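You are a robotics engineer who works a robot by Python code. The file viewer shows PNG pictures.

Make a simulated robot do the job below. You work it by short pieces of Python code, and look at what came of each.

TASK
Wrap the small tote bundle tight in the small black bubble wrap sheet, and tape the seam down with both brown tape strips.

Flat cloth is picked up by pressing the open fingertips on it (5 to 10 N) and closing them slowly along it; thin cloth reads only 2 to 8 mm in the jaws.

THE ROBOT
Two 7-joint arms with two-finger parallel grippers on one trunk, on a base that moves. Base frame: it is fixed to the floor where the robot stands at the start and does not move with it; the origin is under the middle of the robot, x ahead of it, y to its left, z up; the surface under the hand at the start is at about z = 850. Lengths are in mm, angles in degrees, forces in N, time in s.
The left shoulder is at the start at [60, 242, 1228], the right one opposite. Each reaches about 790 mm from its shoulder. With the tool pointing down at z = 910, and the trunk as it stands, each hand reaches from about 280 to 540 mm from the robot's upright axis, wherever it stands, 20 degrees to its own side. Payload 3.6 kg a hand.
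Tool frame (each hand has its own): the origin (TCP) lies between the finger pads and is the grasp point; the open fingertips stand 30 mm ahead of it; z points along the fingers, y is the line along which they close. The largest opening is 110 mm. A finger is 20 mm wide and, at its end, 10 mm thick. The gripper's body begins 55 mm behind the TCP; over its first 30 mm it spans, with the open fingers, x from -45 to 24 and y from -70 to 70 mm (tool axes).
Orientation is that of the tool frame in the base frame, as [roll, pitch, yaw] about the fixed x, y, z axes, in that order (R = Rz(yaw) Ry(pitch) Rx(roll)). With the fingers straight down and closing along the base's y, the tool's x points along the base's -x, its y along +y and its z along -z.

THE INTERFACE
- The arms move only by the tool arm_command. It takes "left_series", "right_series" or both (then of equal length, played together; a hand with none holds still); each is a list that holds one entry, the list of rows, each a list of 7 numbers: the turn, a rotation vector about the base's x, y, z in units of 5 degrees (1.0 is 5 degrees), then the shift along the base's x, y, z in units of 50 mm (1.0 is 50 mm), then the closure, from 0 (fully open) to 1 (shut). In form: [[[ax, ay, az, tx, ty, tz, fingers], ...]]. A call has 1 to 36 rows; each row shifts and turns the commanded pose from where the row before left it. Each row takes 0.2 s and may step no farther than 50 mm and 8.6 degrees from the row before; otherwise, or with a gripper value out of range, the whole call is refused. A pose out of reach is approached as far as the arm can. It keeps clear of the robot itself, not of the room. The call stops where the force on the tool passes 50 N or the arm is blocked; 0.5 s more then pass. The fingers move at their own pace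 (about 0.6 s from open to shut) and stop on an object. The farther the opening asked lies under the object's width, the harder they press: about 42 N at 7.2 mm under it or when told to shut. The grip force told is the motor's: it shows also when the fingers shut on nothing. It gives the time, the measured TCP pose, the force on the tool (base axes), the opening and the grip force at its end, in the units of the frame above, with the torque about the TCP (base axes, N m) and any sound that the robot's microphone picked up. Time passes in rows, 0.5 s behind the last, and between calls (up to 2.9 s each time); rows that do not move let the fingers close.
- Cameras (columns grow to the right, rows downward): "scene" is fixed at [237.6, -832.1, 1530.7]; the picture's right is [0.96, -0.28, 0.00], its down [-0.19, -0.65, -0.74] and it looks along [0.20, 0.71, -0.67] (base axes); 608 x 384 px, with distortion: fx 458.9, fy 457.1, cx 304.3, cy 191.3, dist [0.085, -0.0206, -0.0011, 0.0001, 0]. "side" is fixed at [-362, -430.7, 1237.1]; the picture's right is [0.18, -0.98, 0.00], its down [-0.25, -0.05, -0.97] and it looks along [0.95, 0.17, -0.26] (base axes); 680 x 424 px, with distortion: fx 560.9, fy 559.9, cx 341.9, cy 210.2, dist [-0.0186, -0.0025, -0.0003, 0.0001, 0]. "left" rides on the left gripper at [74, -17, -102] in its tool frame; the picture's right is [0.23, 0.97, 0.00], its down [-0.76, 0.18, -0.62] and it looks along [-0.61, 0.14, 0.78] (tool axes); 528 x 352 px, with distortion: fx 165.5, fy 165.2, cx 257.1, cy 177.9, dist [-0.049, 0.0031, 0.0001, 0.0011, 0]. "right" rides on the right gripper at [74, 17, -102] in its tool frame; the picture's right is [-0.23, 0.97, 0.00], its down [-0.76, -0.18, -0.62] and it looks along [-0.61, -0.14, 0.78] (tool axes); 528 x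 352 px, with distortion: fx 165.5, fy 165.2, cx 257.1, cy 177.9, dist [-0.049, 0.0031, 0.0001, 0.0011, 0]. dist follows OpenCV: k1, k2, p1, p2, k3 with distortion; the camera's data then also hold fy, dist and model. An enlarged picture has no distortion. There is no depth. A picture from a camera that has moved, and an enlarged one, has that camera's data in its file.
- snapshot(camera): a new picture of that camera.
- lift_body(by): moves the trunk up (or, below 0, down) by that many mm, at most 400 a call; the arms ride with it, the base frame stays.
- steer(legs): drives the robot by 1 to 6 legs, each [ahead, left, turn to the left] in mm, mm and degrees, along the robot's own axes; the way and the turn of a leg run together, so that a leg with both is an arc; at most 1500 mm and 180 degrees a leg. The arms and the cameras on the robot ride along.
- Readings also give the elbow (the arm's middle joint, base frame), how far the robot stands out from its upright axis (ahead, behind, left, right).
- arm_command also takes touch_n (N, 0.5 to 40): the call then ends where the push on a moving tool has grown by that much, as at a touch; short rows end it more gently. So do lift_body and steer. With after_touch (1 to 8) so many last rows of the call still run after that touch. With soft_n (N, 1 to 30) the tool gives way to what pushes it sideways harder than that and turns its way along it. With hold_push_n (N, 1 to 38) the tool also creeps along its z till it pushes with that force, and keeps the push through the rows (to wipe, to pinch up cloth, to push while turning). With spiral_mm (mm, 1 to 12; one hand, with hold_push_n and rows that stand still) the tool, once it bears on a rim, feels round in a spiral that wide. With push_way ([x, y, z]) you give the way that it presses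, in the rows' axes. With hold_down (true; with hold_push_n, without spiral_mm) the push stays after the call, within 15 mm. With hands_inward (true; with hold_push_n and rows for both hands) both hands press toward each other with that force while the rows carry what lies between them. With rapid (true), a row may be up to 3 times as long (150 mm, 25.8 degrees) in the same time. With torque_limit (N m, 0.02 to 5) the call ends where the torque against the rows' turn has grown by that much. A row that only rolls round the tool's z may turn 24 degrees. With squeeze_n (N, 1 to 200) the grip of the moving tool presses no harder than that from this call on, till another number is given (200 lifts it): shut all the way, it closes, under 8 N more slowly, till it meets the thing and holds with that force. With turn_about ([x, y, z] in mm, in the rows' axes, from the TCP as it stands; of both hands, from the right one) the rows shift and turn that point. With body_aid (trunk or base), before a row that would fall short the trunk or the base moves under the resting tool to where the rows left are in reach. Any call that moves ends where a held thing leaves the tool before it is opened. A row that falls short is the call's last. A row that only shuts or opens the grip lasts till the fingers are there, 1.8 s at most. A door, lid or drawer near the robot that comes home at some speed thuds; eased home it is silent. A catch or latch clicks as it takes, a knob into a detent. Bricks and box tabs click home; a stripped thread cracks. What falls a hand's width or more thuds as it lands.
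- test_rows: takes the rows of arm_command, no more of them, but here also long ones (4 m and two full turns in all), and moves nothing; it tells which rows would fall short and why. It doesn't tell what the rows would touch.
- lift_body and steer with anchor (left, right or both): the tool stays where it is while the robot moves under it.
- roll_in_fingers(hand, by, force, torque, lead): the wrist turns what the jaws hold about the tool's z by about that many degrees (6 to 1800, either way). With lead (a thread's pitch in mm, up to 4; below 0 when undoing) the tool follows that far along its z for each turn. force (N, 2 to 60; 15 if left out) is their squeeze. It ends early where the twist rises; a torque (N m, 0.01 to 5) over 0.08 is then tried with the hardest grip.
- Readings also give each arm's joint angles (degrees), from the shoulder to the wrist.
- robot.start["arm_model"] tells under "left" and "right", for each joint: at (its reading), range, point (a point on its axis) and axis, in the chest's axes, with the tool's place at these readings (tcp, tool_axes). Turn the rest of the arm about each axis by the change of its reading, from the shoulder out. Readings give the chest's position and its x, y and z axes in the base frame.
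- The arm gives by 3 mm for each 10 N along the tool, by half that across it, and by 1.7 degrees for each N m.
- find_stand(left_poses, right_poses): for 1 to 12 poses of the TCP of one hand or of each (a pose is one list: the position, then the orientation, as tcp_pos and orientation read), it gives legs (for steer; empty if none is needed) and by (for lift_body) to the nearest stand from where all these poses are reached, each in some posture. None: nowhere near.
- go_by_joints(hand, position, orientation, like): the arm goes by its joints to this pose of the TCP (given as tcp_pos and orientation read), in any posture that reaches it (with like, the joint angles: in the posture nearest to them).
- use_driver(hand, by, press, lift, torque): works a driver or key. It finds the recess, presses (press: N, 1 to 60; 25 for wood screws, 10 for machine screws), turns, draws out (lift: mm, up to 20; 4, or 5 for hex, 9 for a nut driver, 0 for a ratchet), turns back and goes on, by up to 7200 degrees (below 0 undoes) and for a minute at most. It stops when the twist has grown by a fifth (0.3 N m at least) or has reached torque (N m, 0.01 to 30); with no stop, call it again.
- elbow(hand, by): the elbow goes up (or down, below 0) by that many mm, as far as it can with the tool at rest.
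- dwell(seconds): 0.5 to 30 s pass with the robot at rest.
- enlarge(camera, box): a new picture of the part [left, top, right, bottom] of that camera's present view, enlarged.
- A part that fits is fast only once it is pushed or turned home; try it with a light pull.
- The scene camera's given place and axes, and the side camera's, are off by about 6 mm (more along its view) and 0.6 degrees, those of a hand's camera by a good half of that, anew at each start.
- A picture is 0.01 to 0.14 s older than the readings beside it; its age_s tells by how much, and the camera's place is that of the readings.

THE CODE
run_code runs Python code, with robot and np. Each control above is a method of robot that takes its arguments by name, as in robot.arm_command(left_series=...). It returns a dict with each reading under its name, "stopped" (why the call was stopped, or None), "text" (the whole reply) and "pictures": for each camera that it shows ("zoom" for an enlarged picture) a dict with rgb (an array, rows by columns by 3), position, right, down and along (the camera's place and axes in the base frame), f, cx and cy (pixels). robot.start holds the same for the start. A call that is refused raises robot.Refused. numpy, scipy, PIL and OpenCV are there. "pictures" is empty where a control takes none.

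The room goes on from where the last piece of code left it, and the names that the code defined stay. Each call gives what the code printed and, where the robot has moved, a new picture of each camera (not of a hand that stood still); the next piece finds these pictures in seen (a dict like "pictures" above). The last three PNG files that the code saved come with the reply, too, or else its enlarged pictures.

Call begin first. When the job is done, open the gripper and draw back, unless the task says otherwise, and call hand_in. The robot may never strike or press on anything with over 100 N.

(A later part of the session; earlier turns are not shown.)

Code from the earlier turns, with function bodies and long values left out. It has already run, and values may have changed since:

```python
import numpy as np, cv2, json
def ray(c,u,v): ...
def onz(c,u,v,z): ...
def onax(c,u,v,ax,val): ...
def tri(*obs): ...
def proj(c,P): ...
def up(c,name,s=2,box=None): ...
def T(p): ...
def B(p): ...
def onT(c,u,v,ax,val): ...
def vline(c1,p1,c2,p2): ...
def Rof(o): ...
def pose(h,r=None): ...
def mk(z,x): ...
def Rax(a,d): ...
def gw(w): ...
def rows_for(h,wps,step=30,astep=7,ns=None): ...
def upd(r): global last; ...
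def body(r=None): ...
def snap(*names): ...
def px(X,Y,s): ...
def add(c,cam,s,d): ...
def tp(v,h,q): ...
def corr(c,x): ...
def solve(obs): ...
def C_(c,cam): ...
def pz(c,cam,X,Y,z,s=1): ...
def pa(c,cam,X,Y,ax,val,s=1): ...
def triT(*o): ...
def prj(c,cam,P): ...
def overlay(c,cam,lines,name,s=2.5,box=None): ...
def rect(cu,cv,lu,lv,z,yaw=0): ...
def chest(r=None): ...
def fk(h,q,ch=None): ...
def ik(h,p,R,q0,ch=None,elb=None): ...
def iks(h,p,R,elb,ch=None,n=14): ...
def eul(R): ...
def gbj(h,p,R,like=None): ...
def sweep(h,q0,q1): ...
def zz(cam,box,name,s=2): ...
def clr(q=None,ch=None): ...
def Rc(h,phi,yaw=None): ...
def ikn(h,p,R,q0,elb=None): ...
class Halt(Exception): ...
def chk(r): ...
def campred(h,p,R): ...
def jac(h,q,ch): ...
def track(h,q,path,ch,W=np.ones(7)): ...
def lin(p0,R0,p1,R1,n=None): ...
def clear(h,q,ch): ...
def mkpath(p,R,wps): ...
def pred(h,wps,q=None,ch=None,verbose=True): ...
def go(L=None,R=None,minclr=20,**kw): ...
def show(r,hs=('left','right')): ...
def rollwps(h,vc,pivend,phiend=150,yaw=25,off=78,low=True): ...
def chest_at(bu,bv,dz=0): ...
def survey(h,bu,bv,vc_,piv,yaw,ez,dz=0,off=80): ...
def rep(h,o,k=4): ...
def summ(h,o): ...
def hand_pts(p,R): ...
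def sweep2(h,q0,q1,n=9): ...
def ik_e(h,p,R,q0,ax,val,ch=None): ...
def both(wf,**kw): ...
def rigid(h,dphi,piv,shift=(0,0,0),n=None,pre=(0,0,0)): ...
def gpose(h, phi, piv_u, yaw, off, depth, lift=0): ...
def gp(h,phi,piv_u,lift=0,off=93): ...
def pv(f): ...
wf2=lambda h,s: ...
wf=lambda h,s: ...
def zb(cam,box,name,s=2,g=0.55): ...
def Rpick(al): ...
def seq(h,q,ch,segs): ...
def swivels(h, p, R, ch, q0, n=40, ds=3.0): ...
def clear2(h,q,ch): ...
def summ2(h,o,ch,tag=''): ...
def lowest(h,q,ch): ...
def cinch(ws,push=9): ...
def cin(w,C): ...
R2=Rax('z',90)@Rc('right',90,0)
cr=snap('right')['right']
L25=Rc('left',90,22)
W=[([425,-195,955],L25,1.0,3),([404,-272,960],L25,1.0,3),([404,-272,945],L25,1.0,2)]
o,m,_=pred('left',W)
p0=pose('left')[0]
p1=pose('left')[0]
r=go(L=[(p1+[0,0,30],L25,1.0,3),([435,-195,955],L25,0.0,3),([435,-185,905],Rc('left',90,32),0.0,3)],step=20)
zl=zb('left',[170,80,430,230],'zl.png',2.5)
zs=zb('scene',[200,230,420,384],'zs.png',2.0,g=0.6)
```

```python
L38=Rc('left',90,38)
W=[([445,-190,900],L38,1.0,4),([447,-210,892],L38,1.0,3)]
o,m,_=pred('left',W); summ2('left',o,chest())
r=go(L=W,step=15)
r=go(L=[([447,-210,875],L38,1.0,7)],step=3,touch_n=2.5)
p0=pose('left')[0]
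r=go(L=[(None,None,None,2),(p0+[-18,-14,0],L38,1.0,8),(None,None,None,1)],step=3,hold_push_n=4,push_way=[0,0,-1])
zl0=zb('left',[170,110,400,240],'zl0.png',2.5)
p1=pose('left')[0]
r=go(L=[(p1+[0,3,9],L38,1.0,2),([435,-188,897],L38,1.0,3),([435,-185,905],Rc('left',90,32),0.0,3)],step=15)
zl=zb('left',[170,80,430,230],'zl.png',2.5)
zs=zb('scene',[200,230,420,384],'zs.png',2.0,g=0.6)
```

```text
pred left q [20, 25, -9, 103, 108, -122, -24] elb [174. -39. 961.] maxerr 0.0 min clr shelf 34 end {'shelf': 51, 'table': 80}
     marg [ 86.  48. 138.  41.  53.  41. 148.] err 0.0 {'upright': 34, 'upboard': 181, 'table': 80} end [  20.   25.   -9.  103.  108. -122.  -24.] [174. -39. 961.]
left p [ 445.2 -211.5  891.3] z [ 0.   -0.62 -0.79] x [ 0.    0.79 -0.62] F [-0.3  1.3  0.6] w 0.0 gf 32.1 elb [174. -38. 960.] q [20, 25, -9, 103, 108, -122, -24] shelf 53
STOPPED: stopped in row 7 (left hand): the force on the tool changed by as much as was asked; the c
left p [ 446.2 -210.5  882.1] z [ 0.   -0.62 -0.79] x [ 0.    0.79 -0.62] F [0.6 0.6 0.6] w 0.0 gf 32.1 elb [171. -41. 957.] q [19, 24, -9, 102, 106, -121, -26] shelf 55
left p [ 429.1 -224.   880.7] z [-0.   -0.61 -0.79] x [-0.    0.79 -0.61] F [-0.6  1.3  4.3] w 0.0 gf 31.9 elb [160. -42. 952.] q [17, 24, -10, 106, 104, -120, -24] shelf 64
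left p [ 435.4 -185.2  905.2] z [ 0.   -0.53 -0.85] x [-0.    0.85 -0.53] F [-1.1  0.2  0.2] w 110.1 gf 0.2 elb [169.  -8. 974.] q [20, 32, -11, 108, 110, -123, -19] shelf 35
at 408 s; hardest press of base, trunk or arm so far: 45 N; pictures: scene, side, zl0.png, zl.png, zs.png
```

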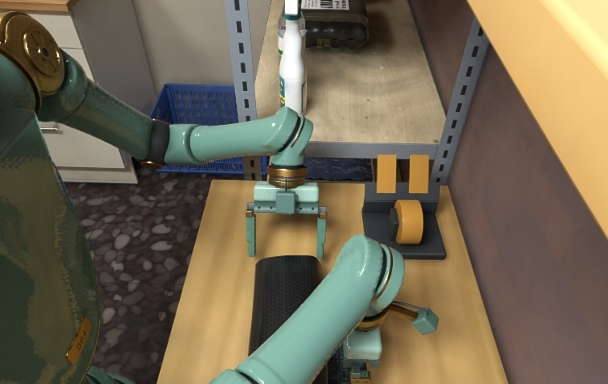

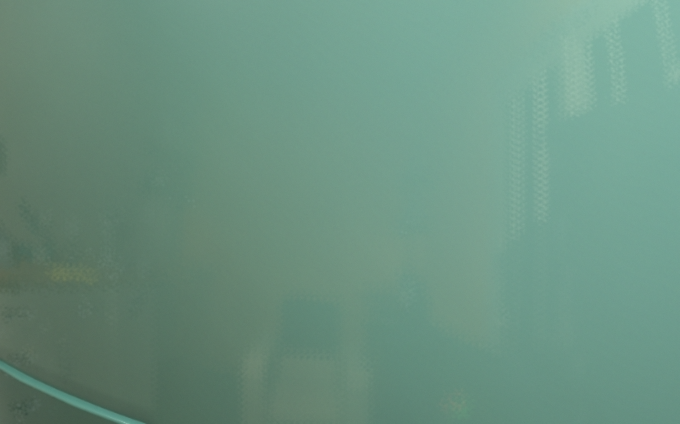

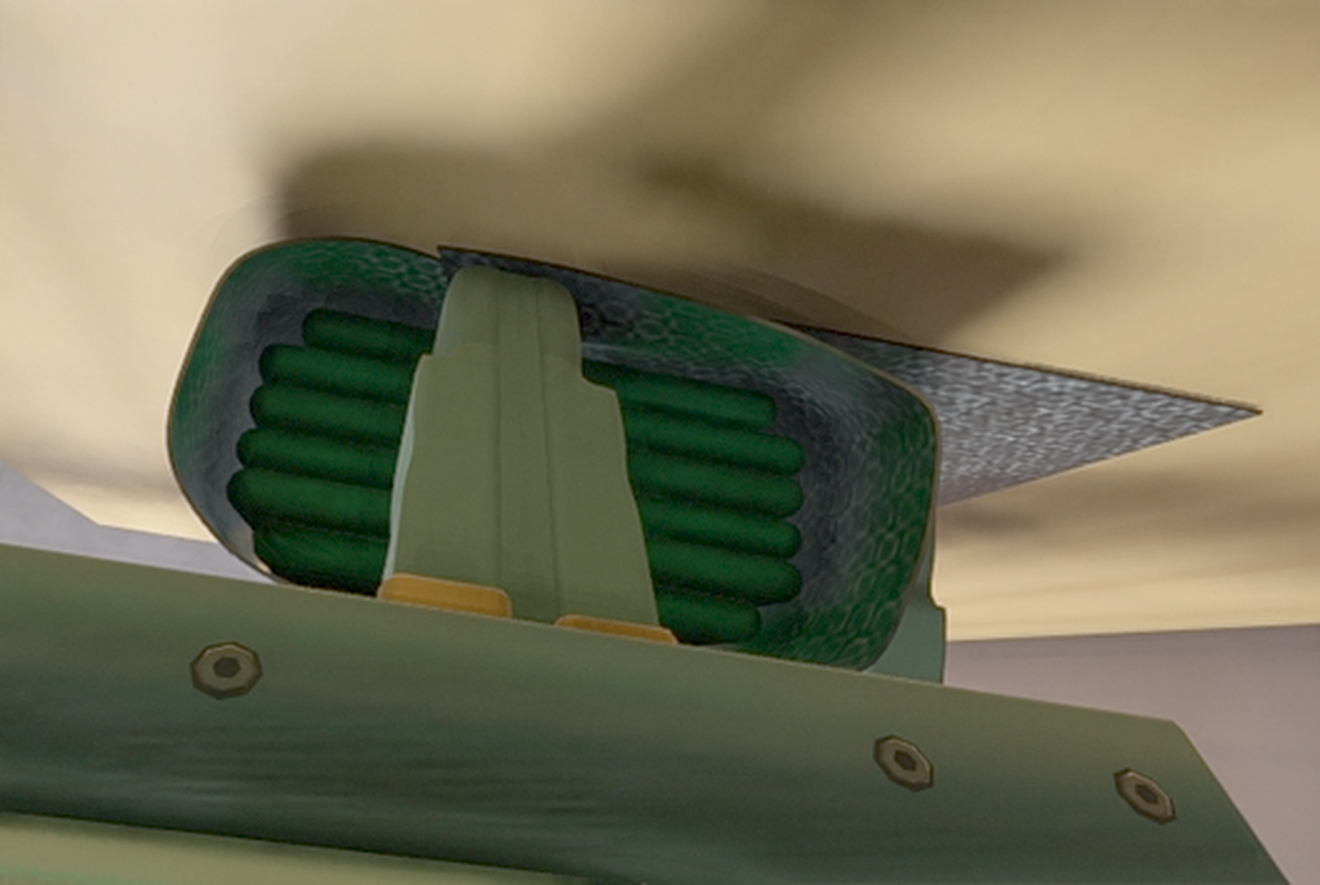

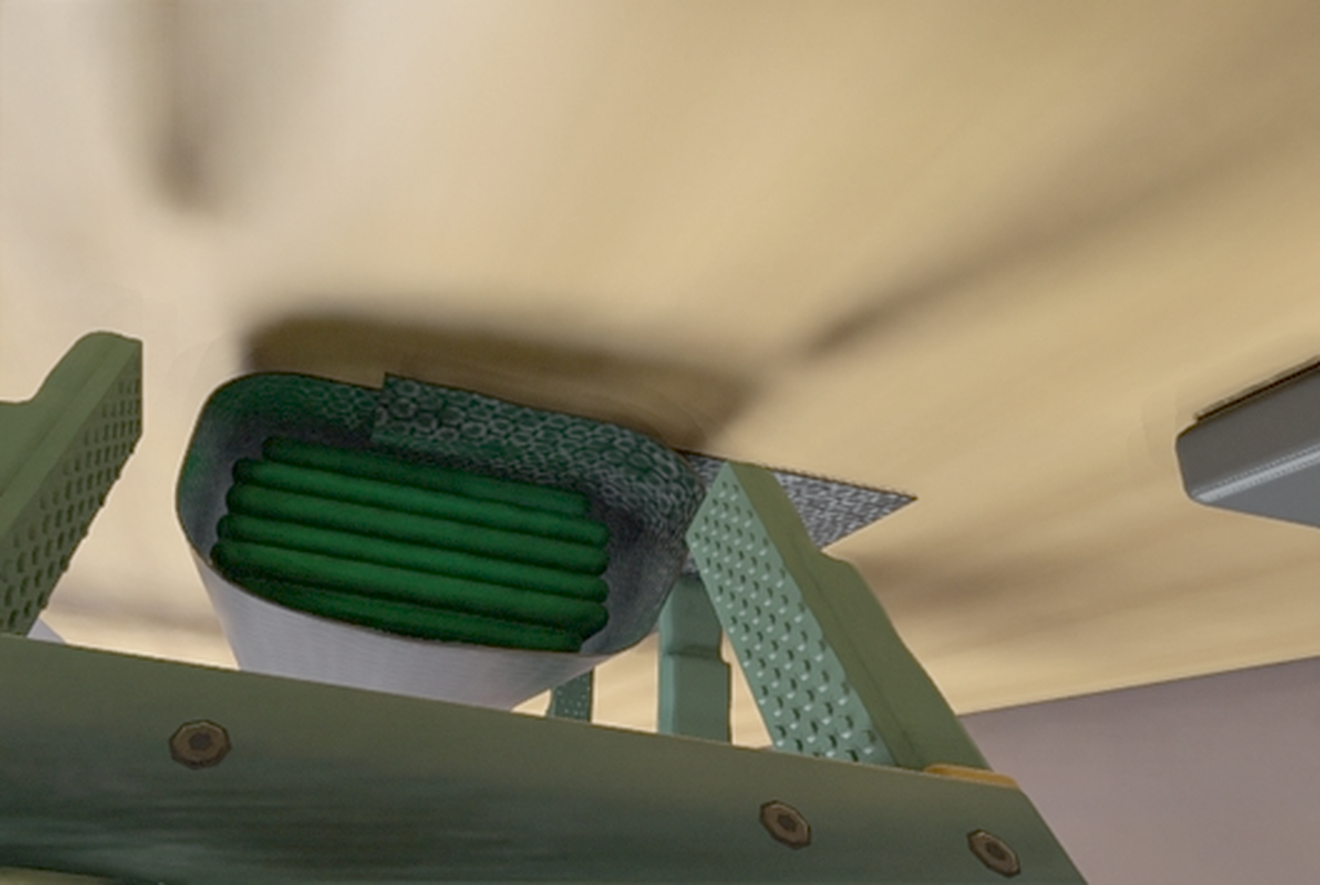

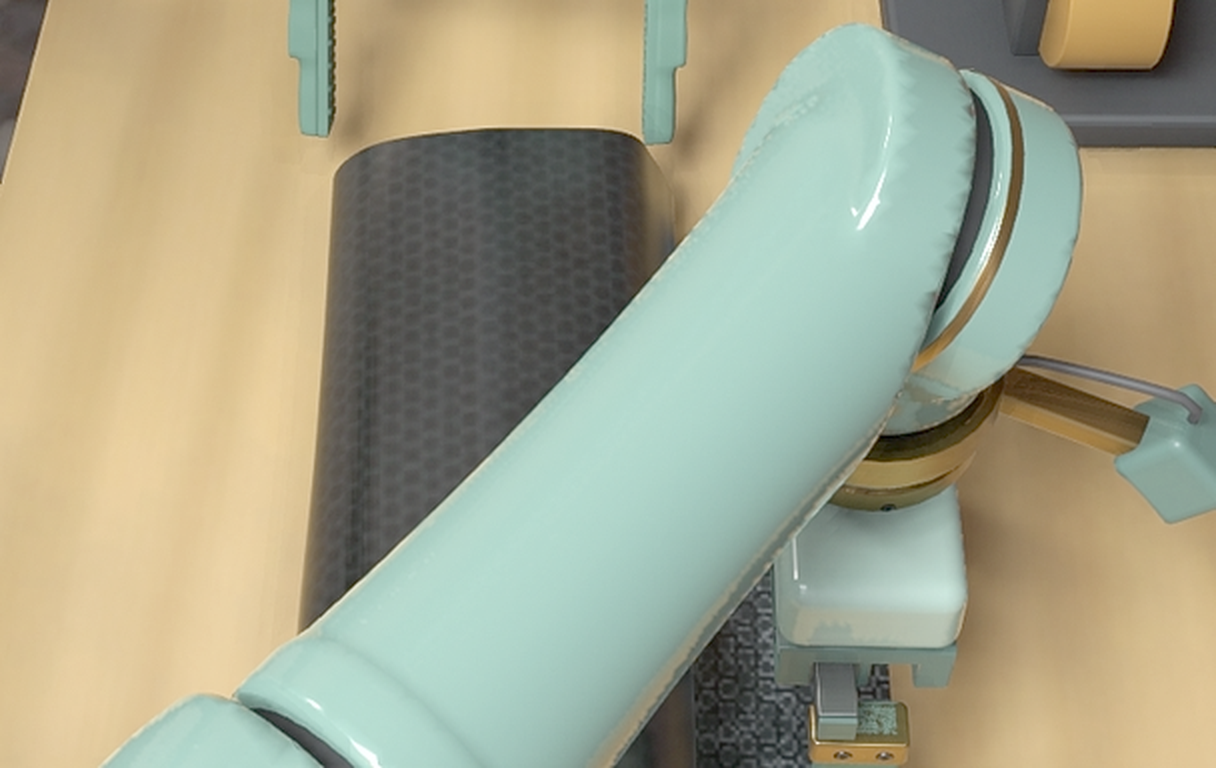

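```python
C=np.array([550.,-385,853.]); p,R=cin(24,C)
p0,R0=pose('right')
W=[(p0+[0,0,60],None,gw(24),4),([545,-385,945],Rc('right',95,5),gw(24),3),(p+[0,0,12],R,gw(24),5)]
o,m,_=pred('right',W); summ2('right',o,chest())
r=go(R=W,step=20,astep=8)
r=go(R=[(p+[0,0,-5],R,gw(24),6)],step=3,touch_n=3)
r=go(R=[(None,None,None,4)],hold_push_n=14,push_way=[0,0,-1])
p,R=pose('right'); C=p+R@[8,-18,30]; print('C',C)
r=cinch(np.arange(28,53,4),14)
print(r['right_moment'])
zl=zb('left',[170,80,430,230],'zl.png',2.5)
zs=zb('scene',[200,230,420,384],'zs.png',2.0,g=0.6)
cr=snap('right')['right']; up(cr,'r.png',2)
```

```text
pred right q [69, -2, -62, 47, 107, -110, -10] elb [ 361. -612. 1097.] maxerr 0.0 min clr table 126 end {}
     marg [96. 18. 79. 45. 57. 44. 82.] err 0.0 {'lamp': 279, 'table': 126} end [  69.   -2.  -62.   47.  107. -110.  -10.] [ 361. -612. 1097.]
right p [ 539.4 -386.1  893.9] z [-0.25  0.26 -0.93] x [-0.07 -0.97 -0.25] F [ 0.8  0.1 -1.2] w 23.9 gf 0.1 elb [ 359. -615. 1090.] q [68, -2, -62, 48, 107, -110, -10] table 121
STOPPED: stopped in row 6 (right hand): the force on the tool changed by as much as was asked; the 
right p [ 541.3 -384.6  888.2] z [-0.25  0.25 -0.94] x [-0.06 -0.97 -0.25] F [0.  0.2 1.9] w 23.9 gf 0.1 elb [ 360. -612. 1088.] q [67, -2, -62, 47, 106, -109, -11] table 115
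right p [ 541.7 -384.6  886.4] z [-0.24  0.26 -0.93] x [-0.06 -0.97 -0.25] F [-1.2 -0.1 15.3] w 23.6 gf 0.0 elb [ 360. -615. 1088.] q [67, -2, -62, 47, 105, -108, -12] table 114
C [ 551.5 -384.4  851.9]
right p [ 528.5 -385.1  888.9] z [-0.21  0.26 -0.94] x [-0.06 -0.97 -0.25] F [ 3.   0.6 13.9] w 50.0 gf 0.0 elb [ 359. -629. 1079.] q [65, 1, -63, 56, 104, -108, -6] table 118
[-0.06, -0.21, 0.0]
at 417 s; hardest press of base, trunk or arm so far: 45 N; pictures: scene, right, side, zl.png, zs.png, r.png
```

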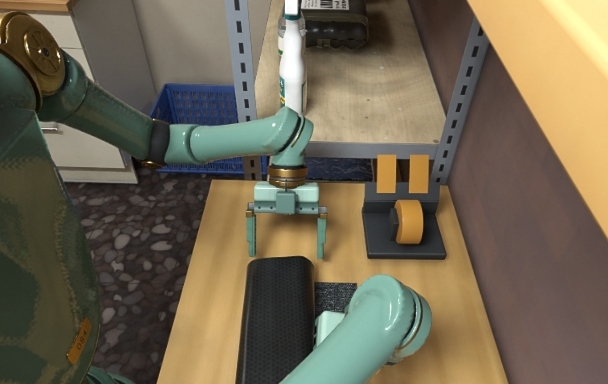

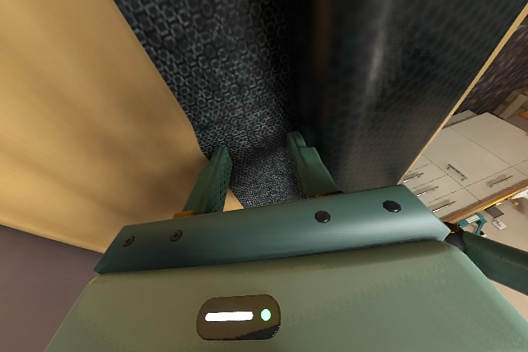

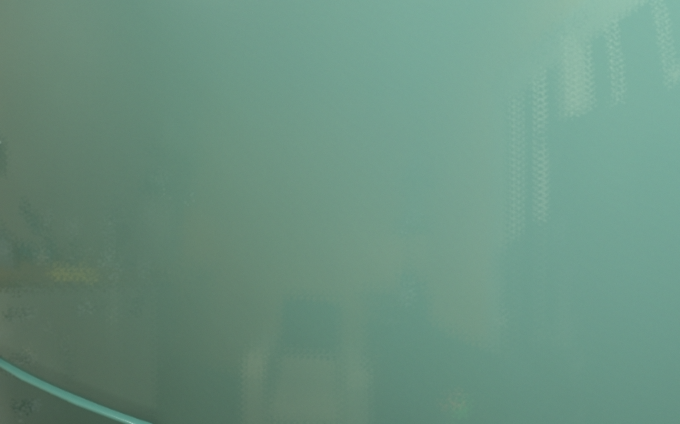

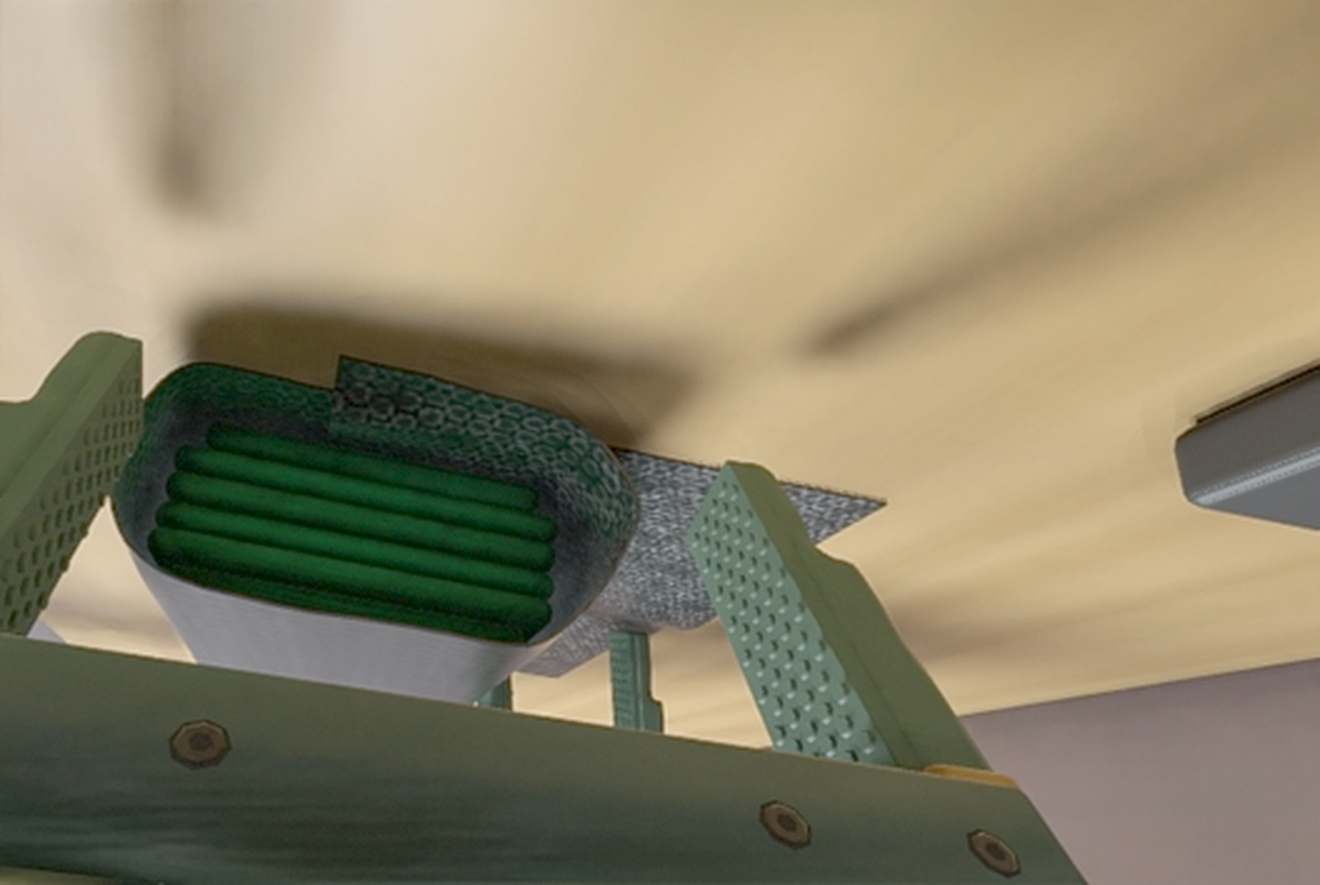

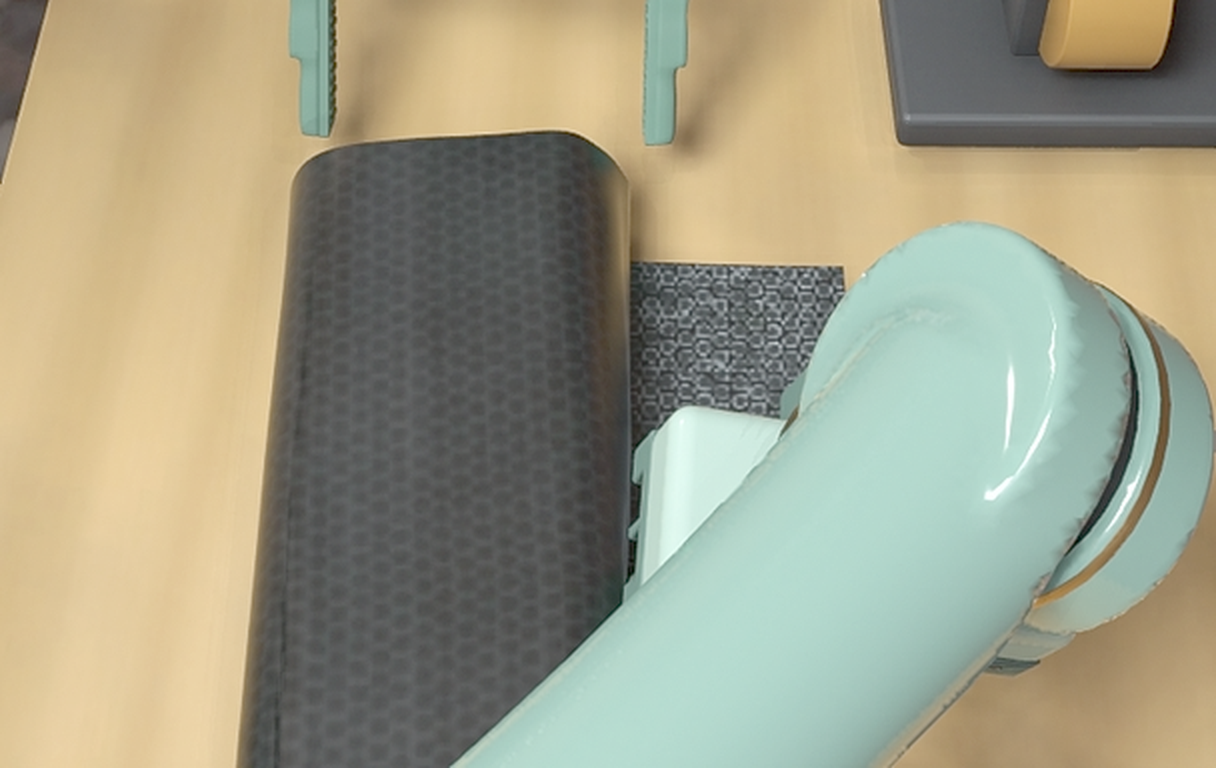

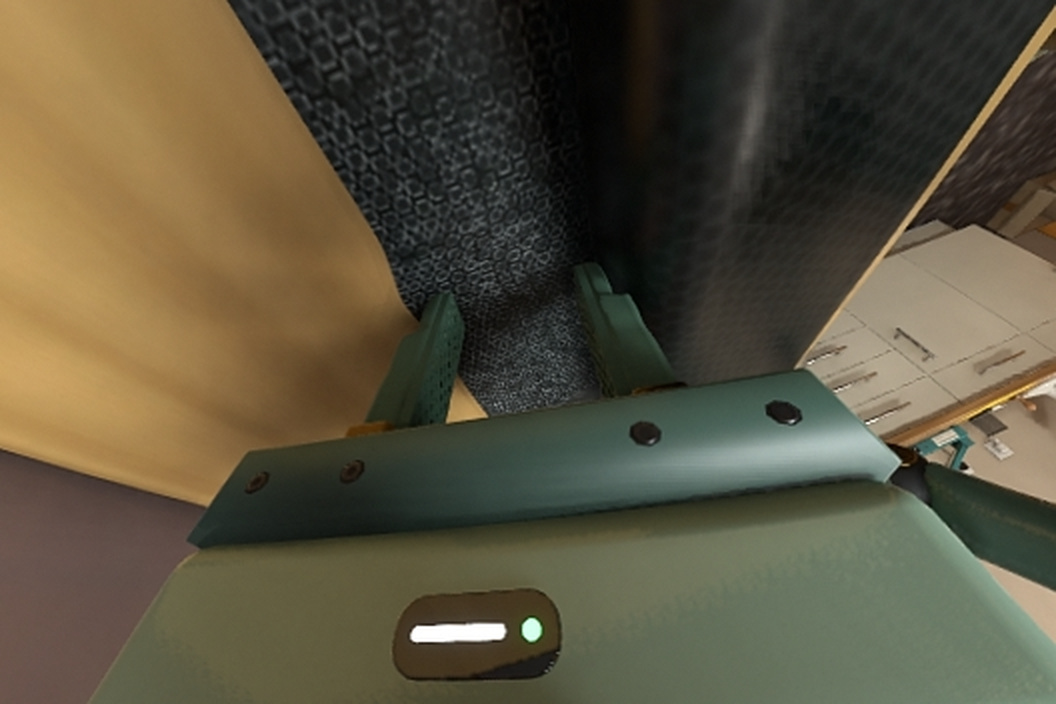

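```python
print('near silhouette',[pz(zs,'scene',*p,885,2).round(1) for p in [(291,195),(272,400),(254,590),(238,766)]])
LK=Rc('left',83,28)
W=[([420,-200,958],Rc('left',88,24),1.0,3),([396,-335,962],LK,1.0,3),([396,-335,944],LK,1.0,2)]
o,m,_=pred('left',W); summ2('left',o,chest())
go(L=W,test=True,step=20)
r=go(L=W,step=20)
r=go(L=[([396,-335,927],LK,1.0,6)],step=3,touch_n=3)
r=go(L=[(None,None,None,5)],hold_push_n=18,push_way=[0,0,-1],hold_down=True)
show(r)
cl=snap('left')['left']; up(cl,'l.png',2)
cr=snap('right')['right']; up(cr,'r.png',2)
```

```text
near silhouette [array([ 368.6, -237. ,  885. ]), array([ 372.7, -318. ,  885. ]), array([ 375.9, -383. ,  885. ]), array([ 378.7, -436.2,  885. ])]
 pred left q [26, 21, -32, 125, 92, -125, 7] elb [202. -71. 958.] maxerr 0.0 min clr shelf 34 end {'table': 70}
     marg [ 89.  44. 114.  18.  51.  36. 161.] err 0.0 {'upright': 34, 'upboard': 146, 'table': 70} end [  26.   21.  -32.  125.   92. -125.    7.] [202. -71. 958.]
every row is in reach
left p [ 394.6 -336.2  945.9] z [ 0.11 -0.47 -0.88] x [ 0.05  0.88 -0.46] F [-0.1  0.7 -0.4] w 0.1 gf 31.1 elb [203. -68. 959.] q [26, 21, -33, 125, 92, -125, 8] table 71
STOPPED: stopped in row 6 (left hand): the force on the tool changed by as much as was asked; the c
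left p [ 396.8 -334.   935. ] z [ 0.11 -0.47 -0.88] x [ 0.06  0.88 -0.47] F [-0.7  0.8  1.8] w 0.1 gf 30.6 elb [197. -69. 956.] q [25, 21, -32, 124, 90, -123, 4] table 71
left p [ 395.1 -333.7  933.3] z [ 0.11 -0.48 -0.87] x [ 0.06  0.88 -0.47] F [-2.7  0.7 16.4] w 0.1 gf 30.5 elb [194. -70. 955.] q [24, 21, -32, 124, 90, -122, 3] table 72
left p [ 395.1 -333.7  933.3] z [ 0.11 -0.48 -0.87] x [ 0.06  0.88 -0.47] F [-2.7  0.7 16.4] w 0.1 gf 30.5 elb [194. -70. 955.] q [24, 21, -32, 124, 90, -122, 3] table 72
right p [ 528.1 -384.8  889.6] z [-0.21  0.26 -0.94] x [-0.06 -0.97 -0.25] F [ 3.  -0.9  2.7] w 51.7 gf 0.0 elb [ 356. -629. 1080.] q [65, 1, -63, 56, 104, -108, -6] table 119
at 423 s; hardest press of base, trunk or arm so far: 45 N; pictures: scene, left, side, l.png, r.png
```

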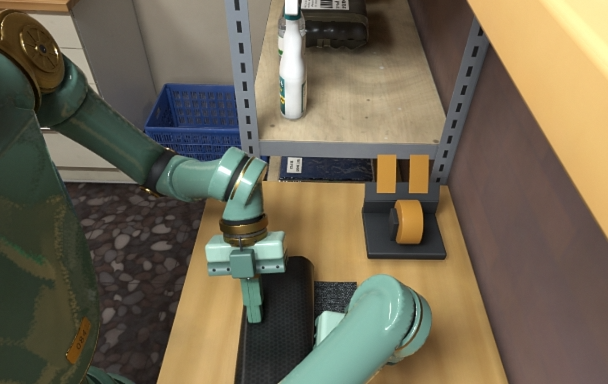

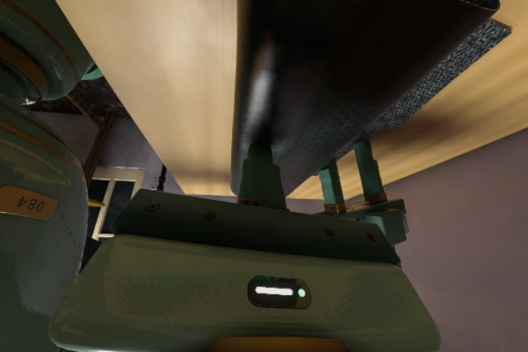

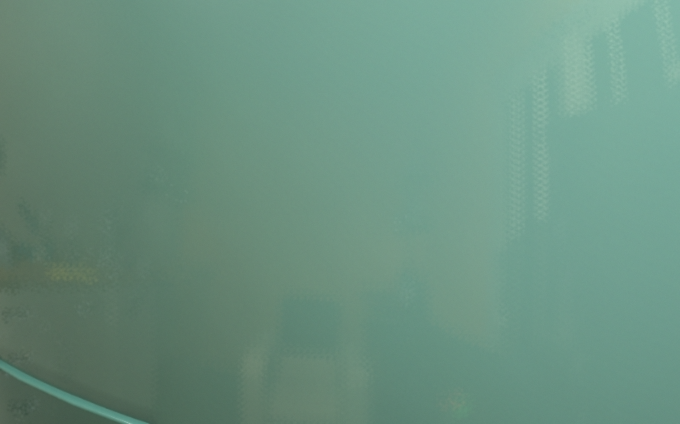

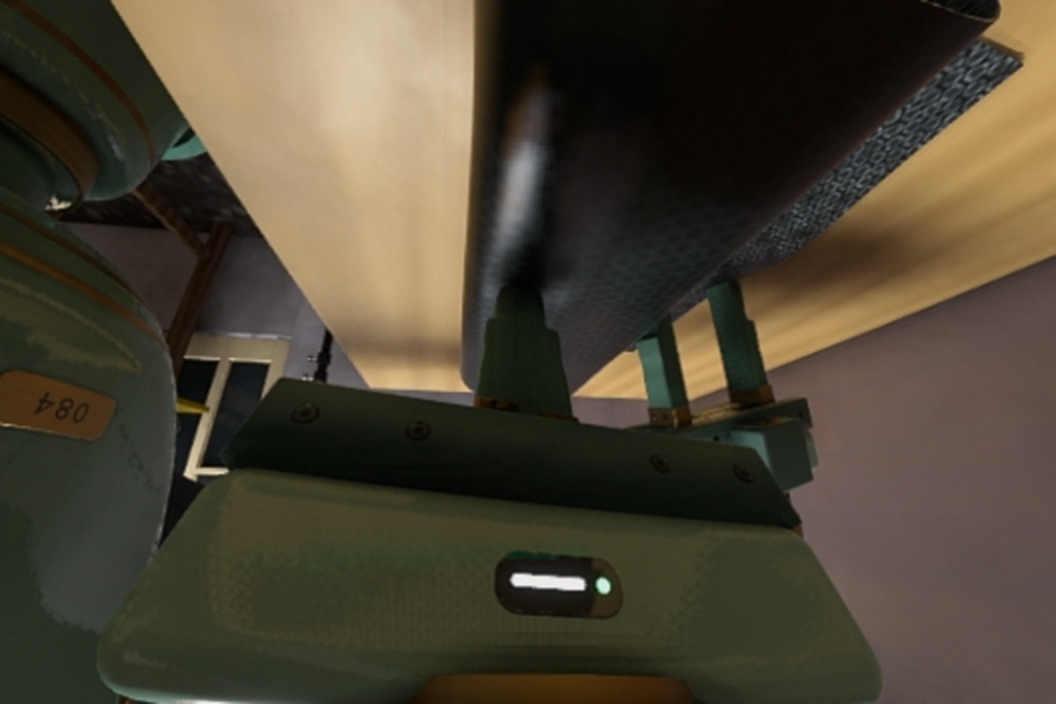

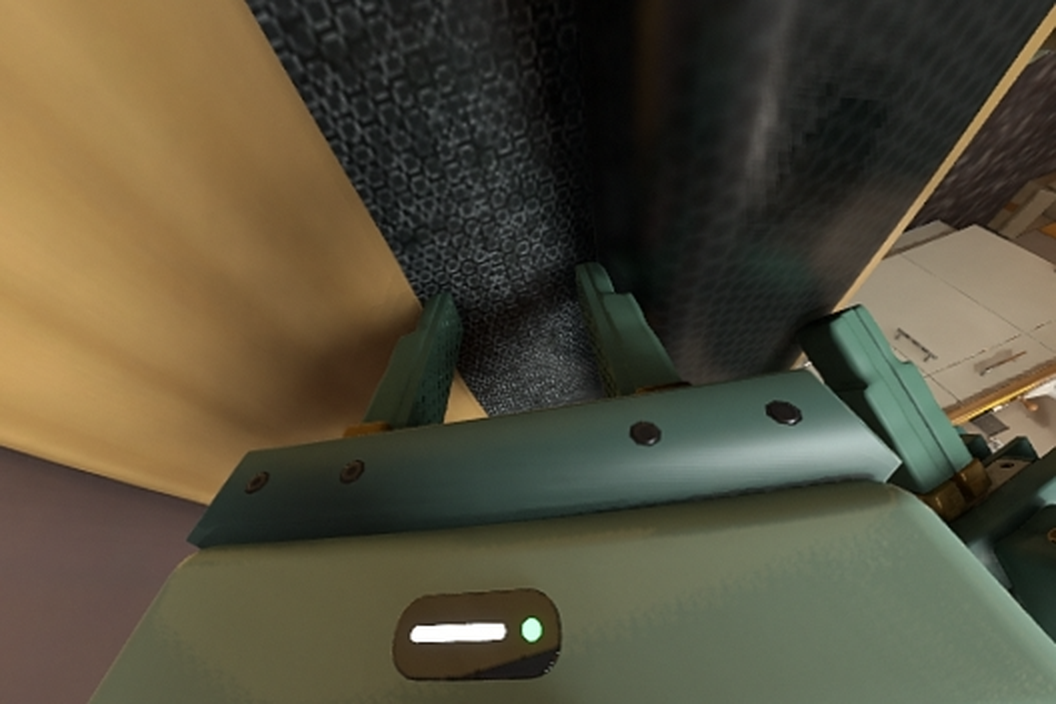

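```python
pL=pose('left')[0]
r=go(L=[(pL+[0,0,7],LK,1.0,2)],step=5)
r=go(R=[(None,None,None,4)],hold_push_n=15,push_way=[0,0,-1])
p,R=pose('right'); C=p+R@[8,-(52/2+6),30]; print('C',C)
p,R=cin(56,C)
r=go(R=[(p,R,gw(56),1),(None,None,None,3)],hold_push_n=15,push_way=[0,0,-1],hold_down=True)
print(r['right_moment'])
r=go(L=[([396,-334,927],LK,1.0,5)],step=3,touch_n=3)
r=go(L=[(None,None,None,5)],hold_push_n=18,push_way=[0,0,-1],hold_down=True)
show(r); print(r['right_moment'])
cl=snap('left')['left']; up(cl,'l.png',2)
cr=snap('right')['right']; up(cr,'r.png',2)
```

```text
left p [ 395.8 -334.2  934.2] z [ 0.11 -0.47 -0.88] x [ 0.06  0.88 -0.46] F [-0.4  0.6  2.3] w 0.1 gf 31.5 elb [196. -67. 958.] q [25, 21, -32, 125, 90, -123, 4] table 71
right p [ 527.9 -384.3  888.9] z [-0.2   0.26 -0.94] x [-0.06 -0.97 -0.25] F [-1.2 -2.6 12.6] w 51.3 gf 0.0 elb [ 355. -629. 1082.] q [65, 1, -63, 56, 103, -107, -7] table 117
C [ 552.6 -384.4  851.8]
right p [ 527.5 -384.2  889.2] z [-0.2   0.26 -0.94] x [-0.05 -0.97 -0.26] F [ 2.2 -0.6 15. ] w 55.5 gf 0.1 elb [ 357. -632. 1077.] q [65, 1, -63, 57, 104, -108, -7] table 118
[-0.22, -0.42, 0.0]
STOPPED: stopped in row 2 (left hand): the force on the tool changed by as much as was asked; the c
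left p [ 395.3 -334.1  934.3] z [ 0.11 -0.46 -0.88] x [ 0.06  0.89 -0.46] F [ 1.1 -1.   1.5] w 0.1 gf 30.7 elb [197. -67. 956.] q [25, 21, -33, 125, 90, -123, 4] table 72
left p [ 394.  -333.2  933.7] z [ 0.11 -0.47 -0.87] x [ 0.06  0.88 -0.47] F [-3.   1.2 17.8] w 0.1 gf 30.7 elb [193. -67. 956.] q [24, 21, -32, 124, 89, -122, 3] table 73
left p [ 394.  -333.2  933.7] z [ 0.11 -0.47 -0.87] x [ 0.06  0.88 -0.47] F [-3.   1.2 17.8] w 0.1 gf 30.7 elb [193. -67. 956.] q [24, 21, -32, 124, 89, -122, 3] table 73
right p [ 529.2 -384.8  889.7] z [-0.2   0.26 -0.94] x [-0.05 -0.97 -0.26] F [ 5.3 -0.3 13.2] w 55.5 gf 0.0 elb [ 356. -629. 1081.] q [65, 1, -63, 56, 104, -108, -7] table 117
[-0.1, -0.41, -0.02]
at 428 s; hardest press of base, trunk or arm so far: 45 N; pictures: scene, right, side, l.png, r.png
```

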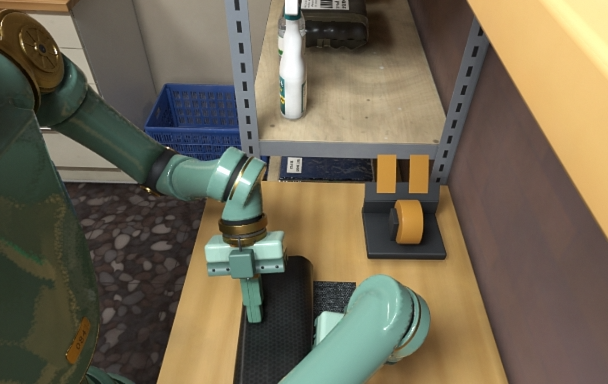

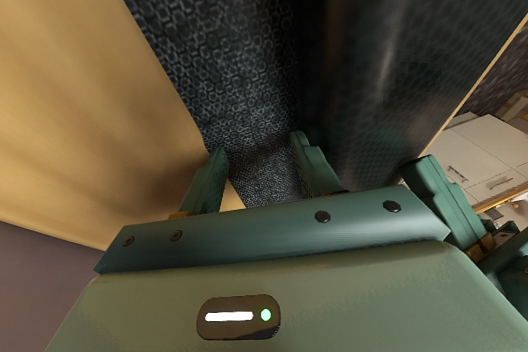

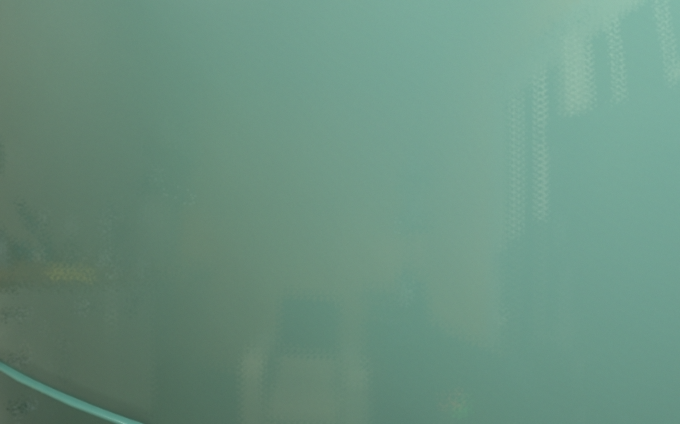

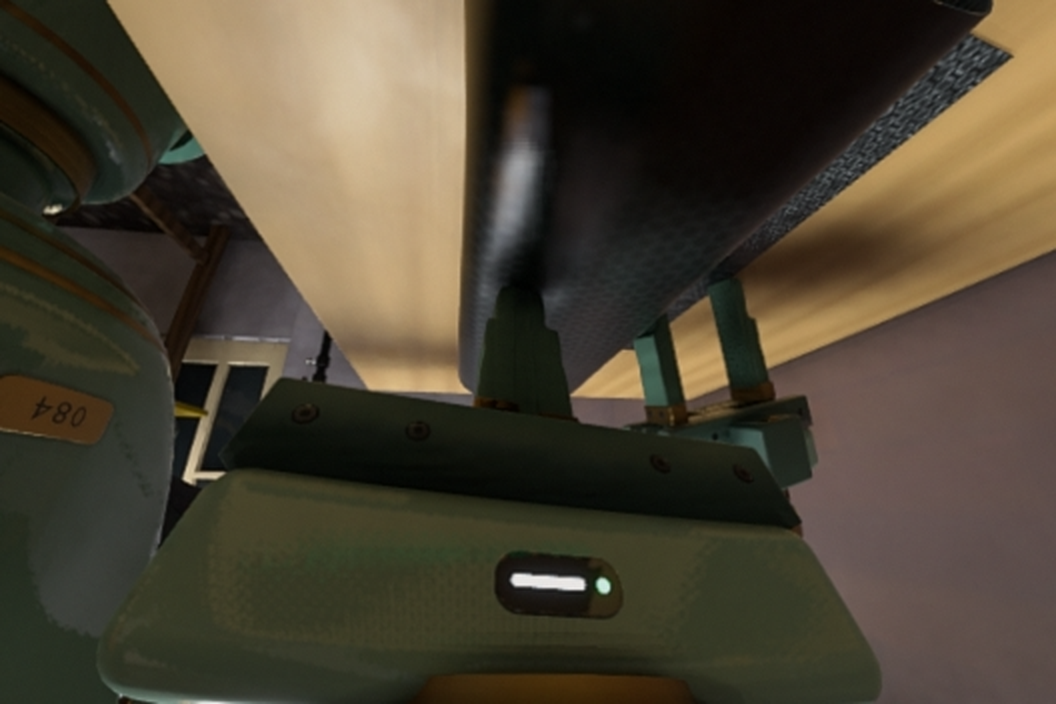

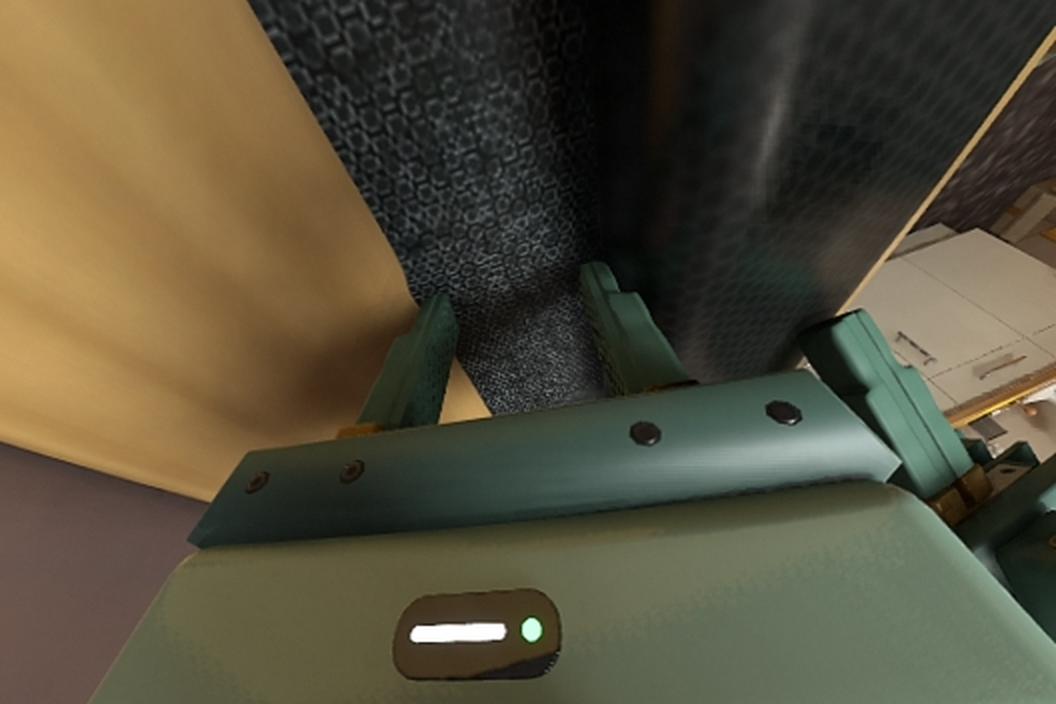

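```python
p0,R0=pose('right')
W=[(p0+[3,0,8],None,gw(44),2),(p0+[12,0,40],None,gw(40),2),([565,-380,935],Rc('right',90,0),gw(40),3),([580,-378,925],R2,gw(70),3),([582,-378,900],R2,gw(70),3),(None,None,None,2)]
o,m,_=pred('right',W); summ2('right',o,chest())
go(R=W,test=True,step=20,astep=8)
r=go(R=W,step=20,astep=8); show(r)
cl=snap('left')['left']; up(cl,'l.png',2)
cr=snap('right')['right']; up(cr,'r.png',2)
zs=zb('scene',[200,230,420,384],'zs.png',2.0,g=0.6)
```

```text
pred right q [74, -12, -68, 35, 89, -104, -103] elb [ 359. -559. 1125.] maxerr 0.0 min clr table 125 end {}
     marg [95. 11. 77. 33. 56. 51. 69.] err 0.0 {'lamp': 279, 'table': 125} end [  74.  -12.  -68.   35.   89. -104. -103.] [ 359. -559. 1125.]
every row is in reach
right p [ 577.4 -378.4  893.5] z [ 0.   -0.02 -1.  ] x [ 1.   -0.01  0.  ] F [-0.   0.4  0.4] w 69.8 gf 0.1 elb [ 359. -561. 1116.] q [72, -11, -67, 38, 87, -106, -101] table 129
left p [ 394.3 -333.2  933.7] z [ 0.11 -0.47 -0.87] x [ 0.06  0.88 -0.47] F [-2.7  0.3 18.5] w 0.1 gf 31.3 elb [193. -67. 956.] q [24, 21, -32, 125, 89, -122, 3] table 72
right p [ 577.4 -378.4  893.5] z [ 0.   -0.02 -1.  ] x [ 1.   -0.01  0.  ] F [-0.   0.4  0.4] w 69.8 gf 0.1 elb [ 359. -561. 1116.] q [72, -11, -67, 38, 87, -106, -101] table 129
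at 433 s; hardest press of base, trunk or arm so far: 45 N; pictures: scene, right, side, l.png, r.png, zs.png
```

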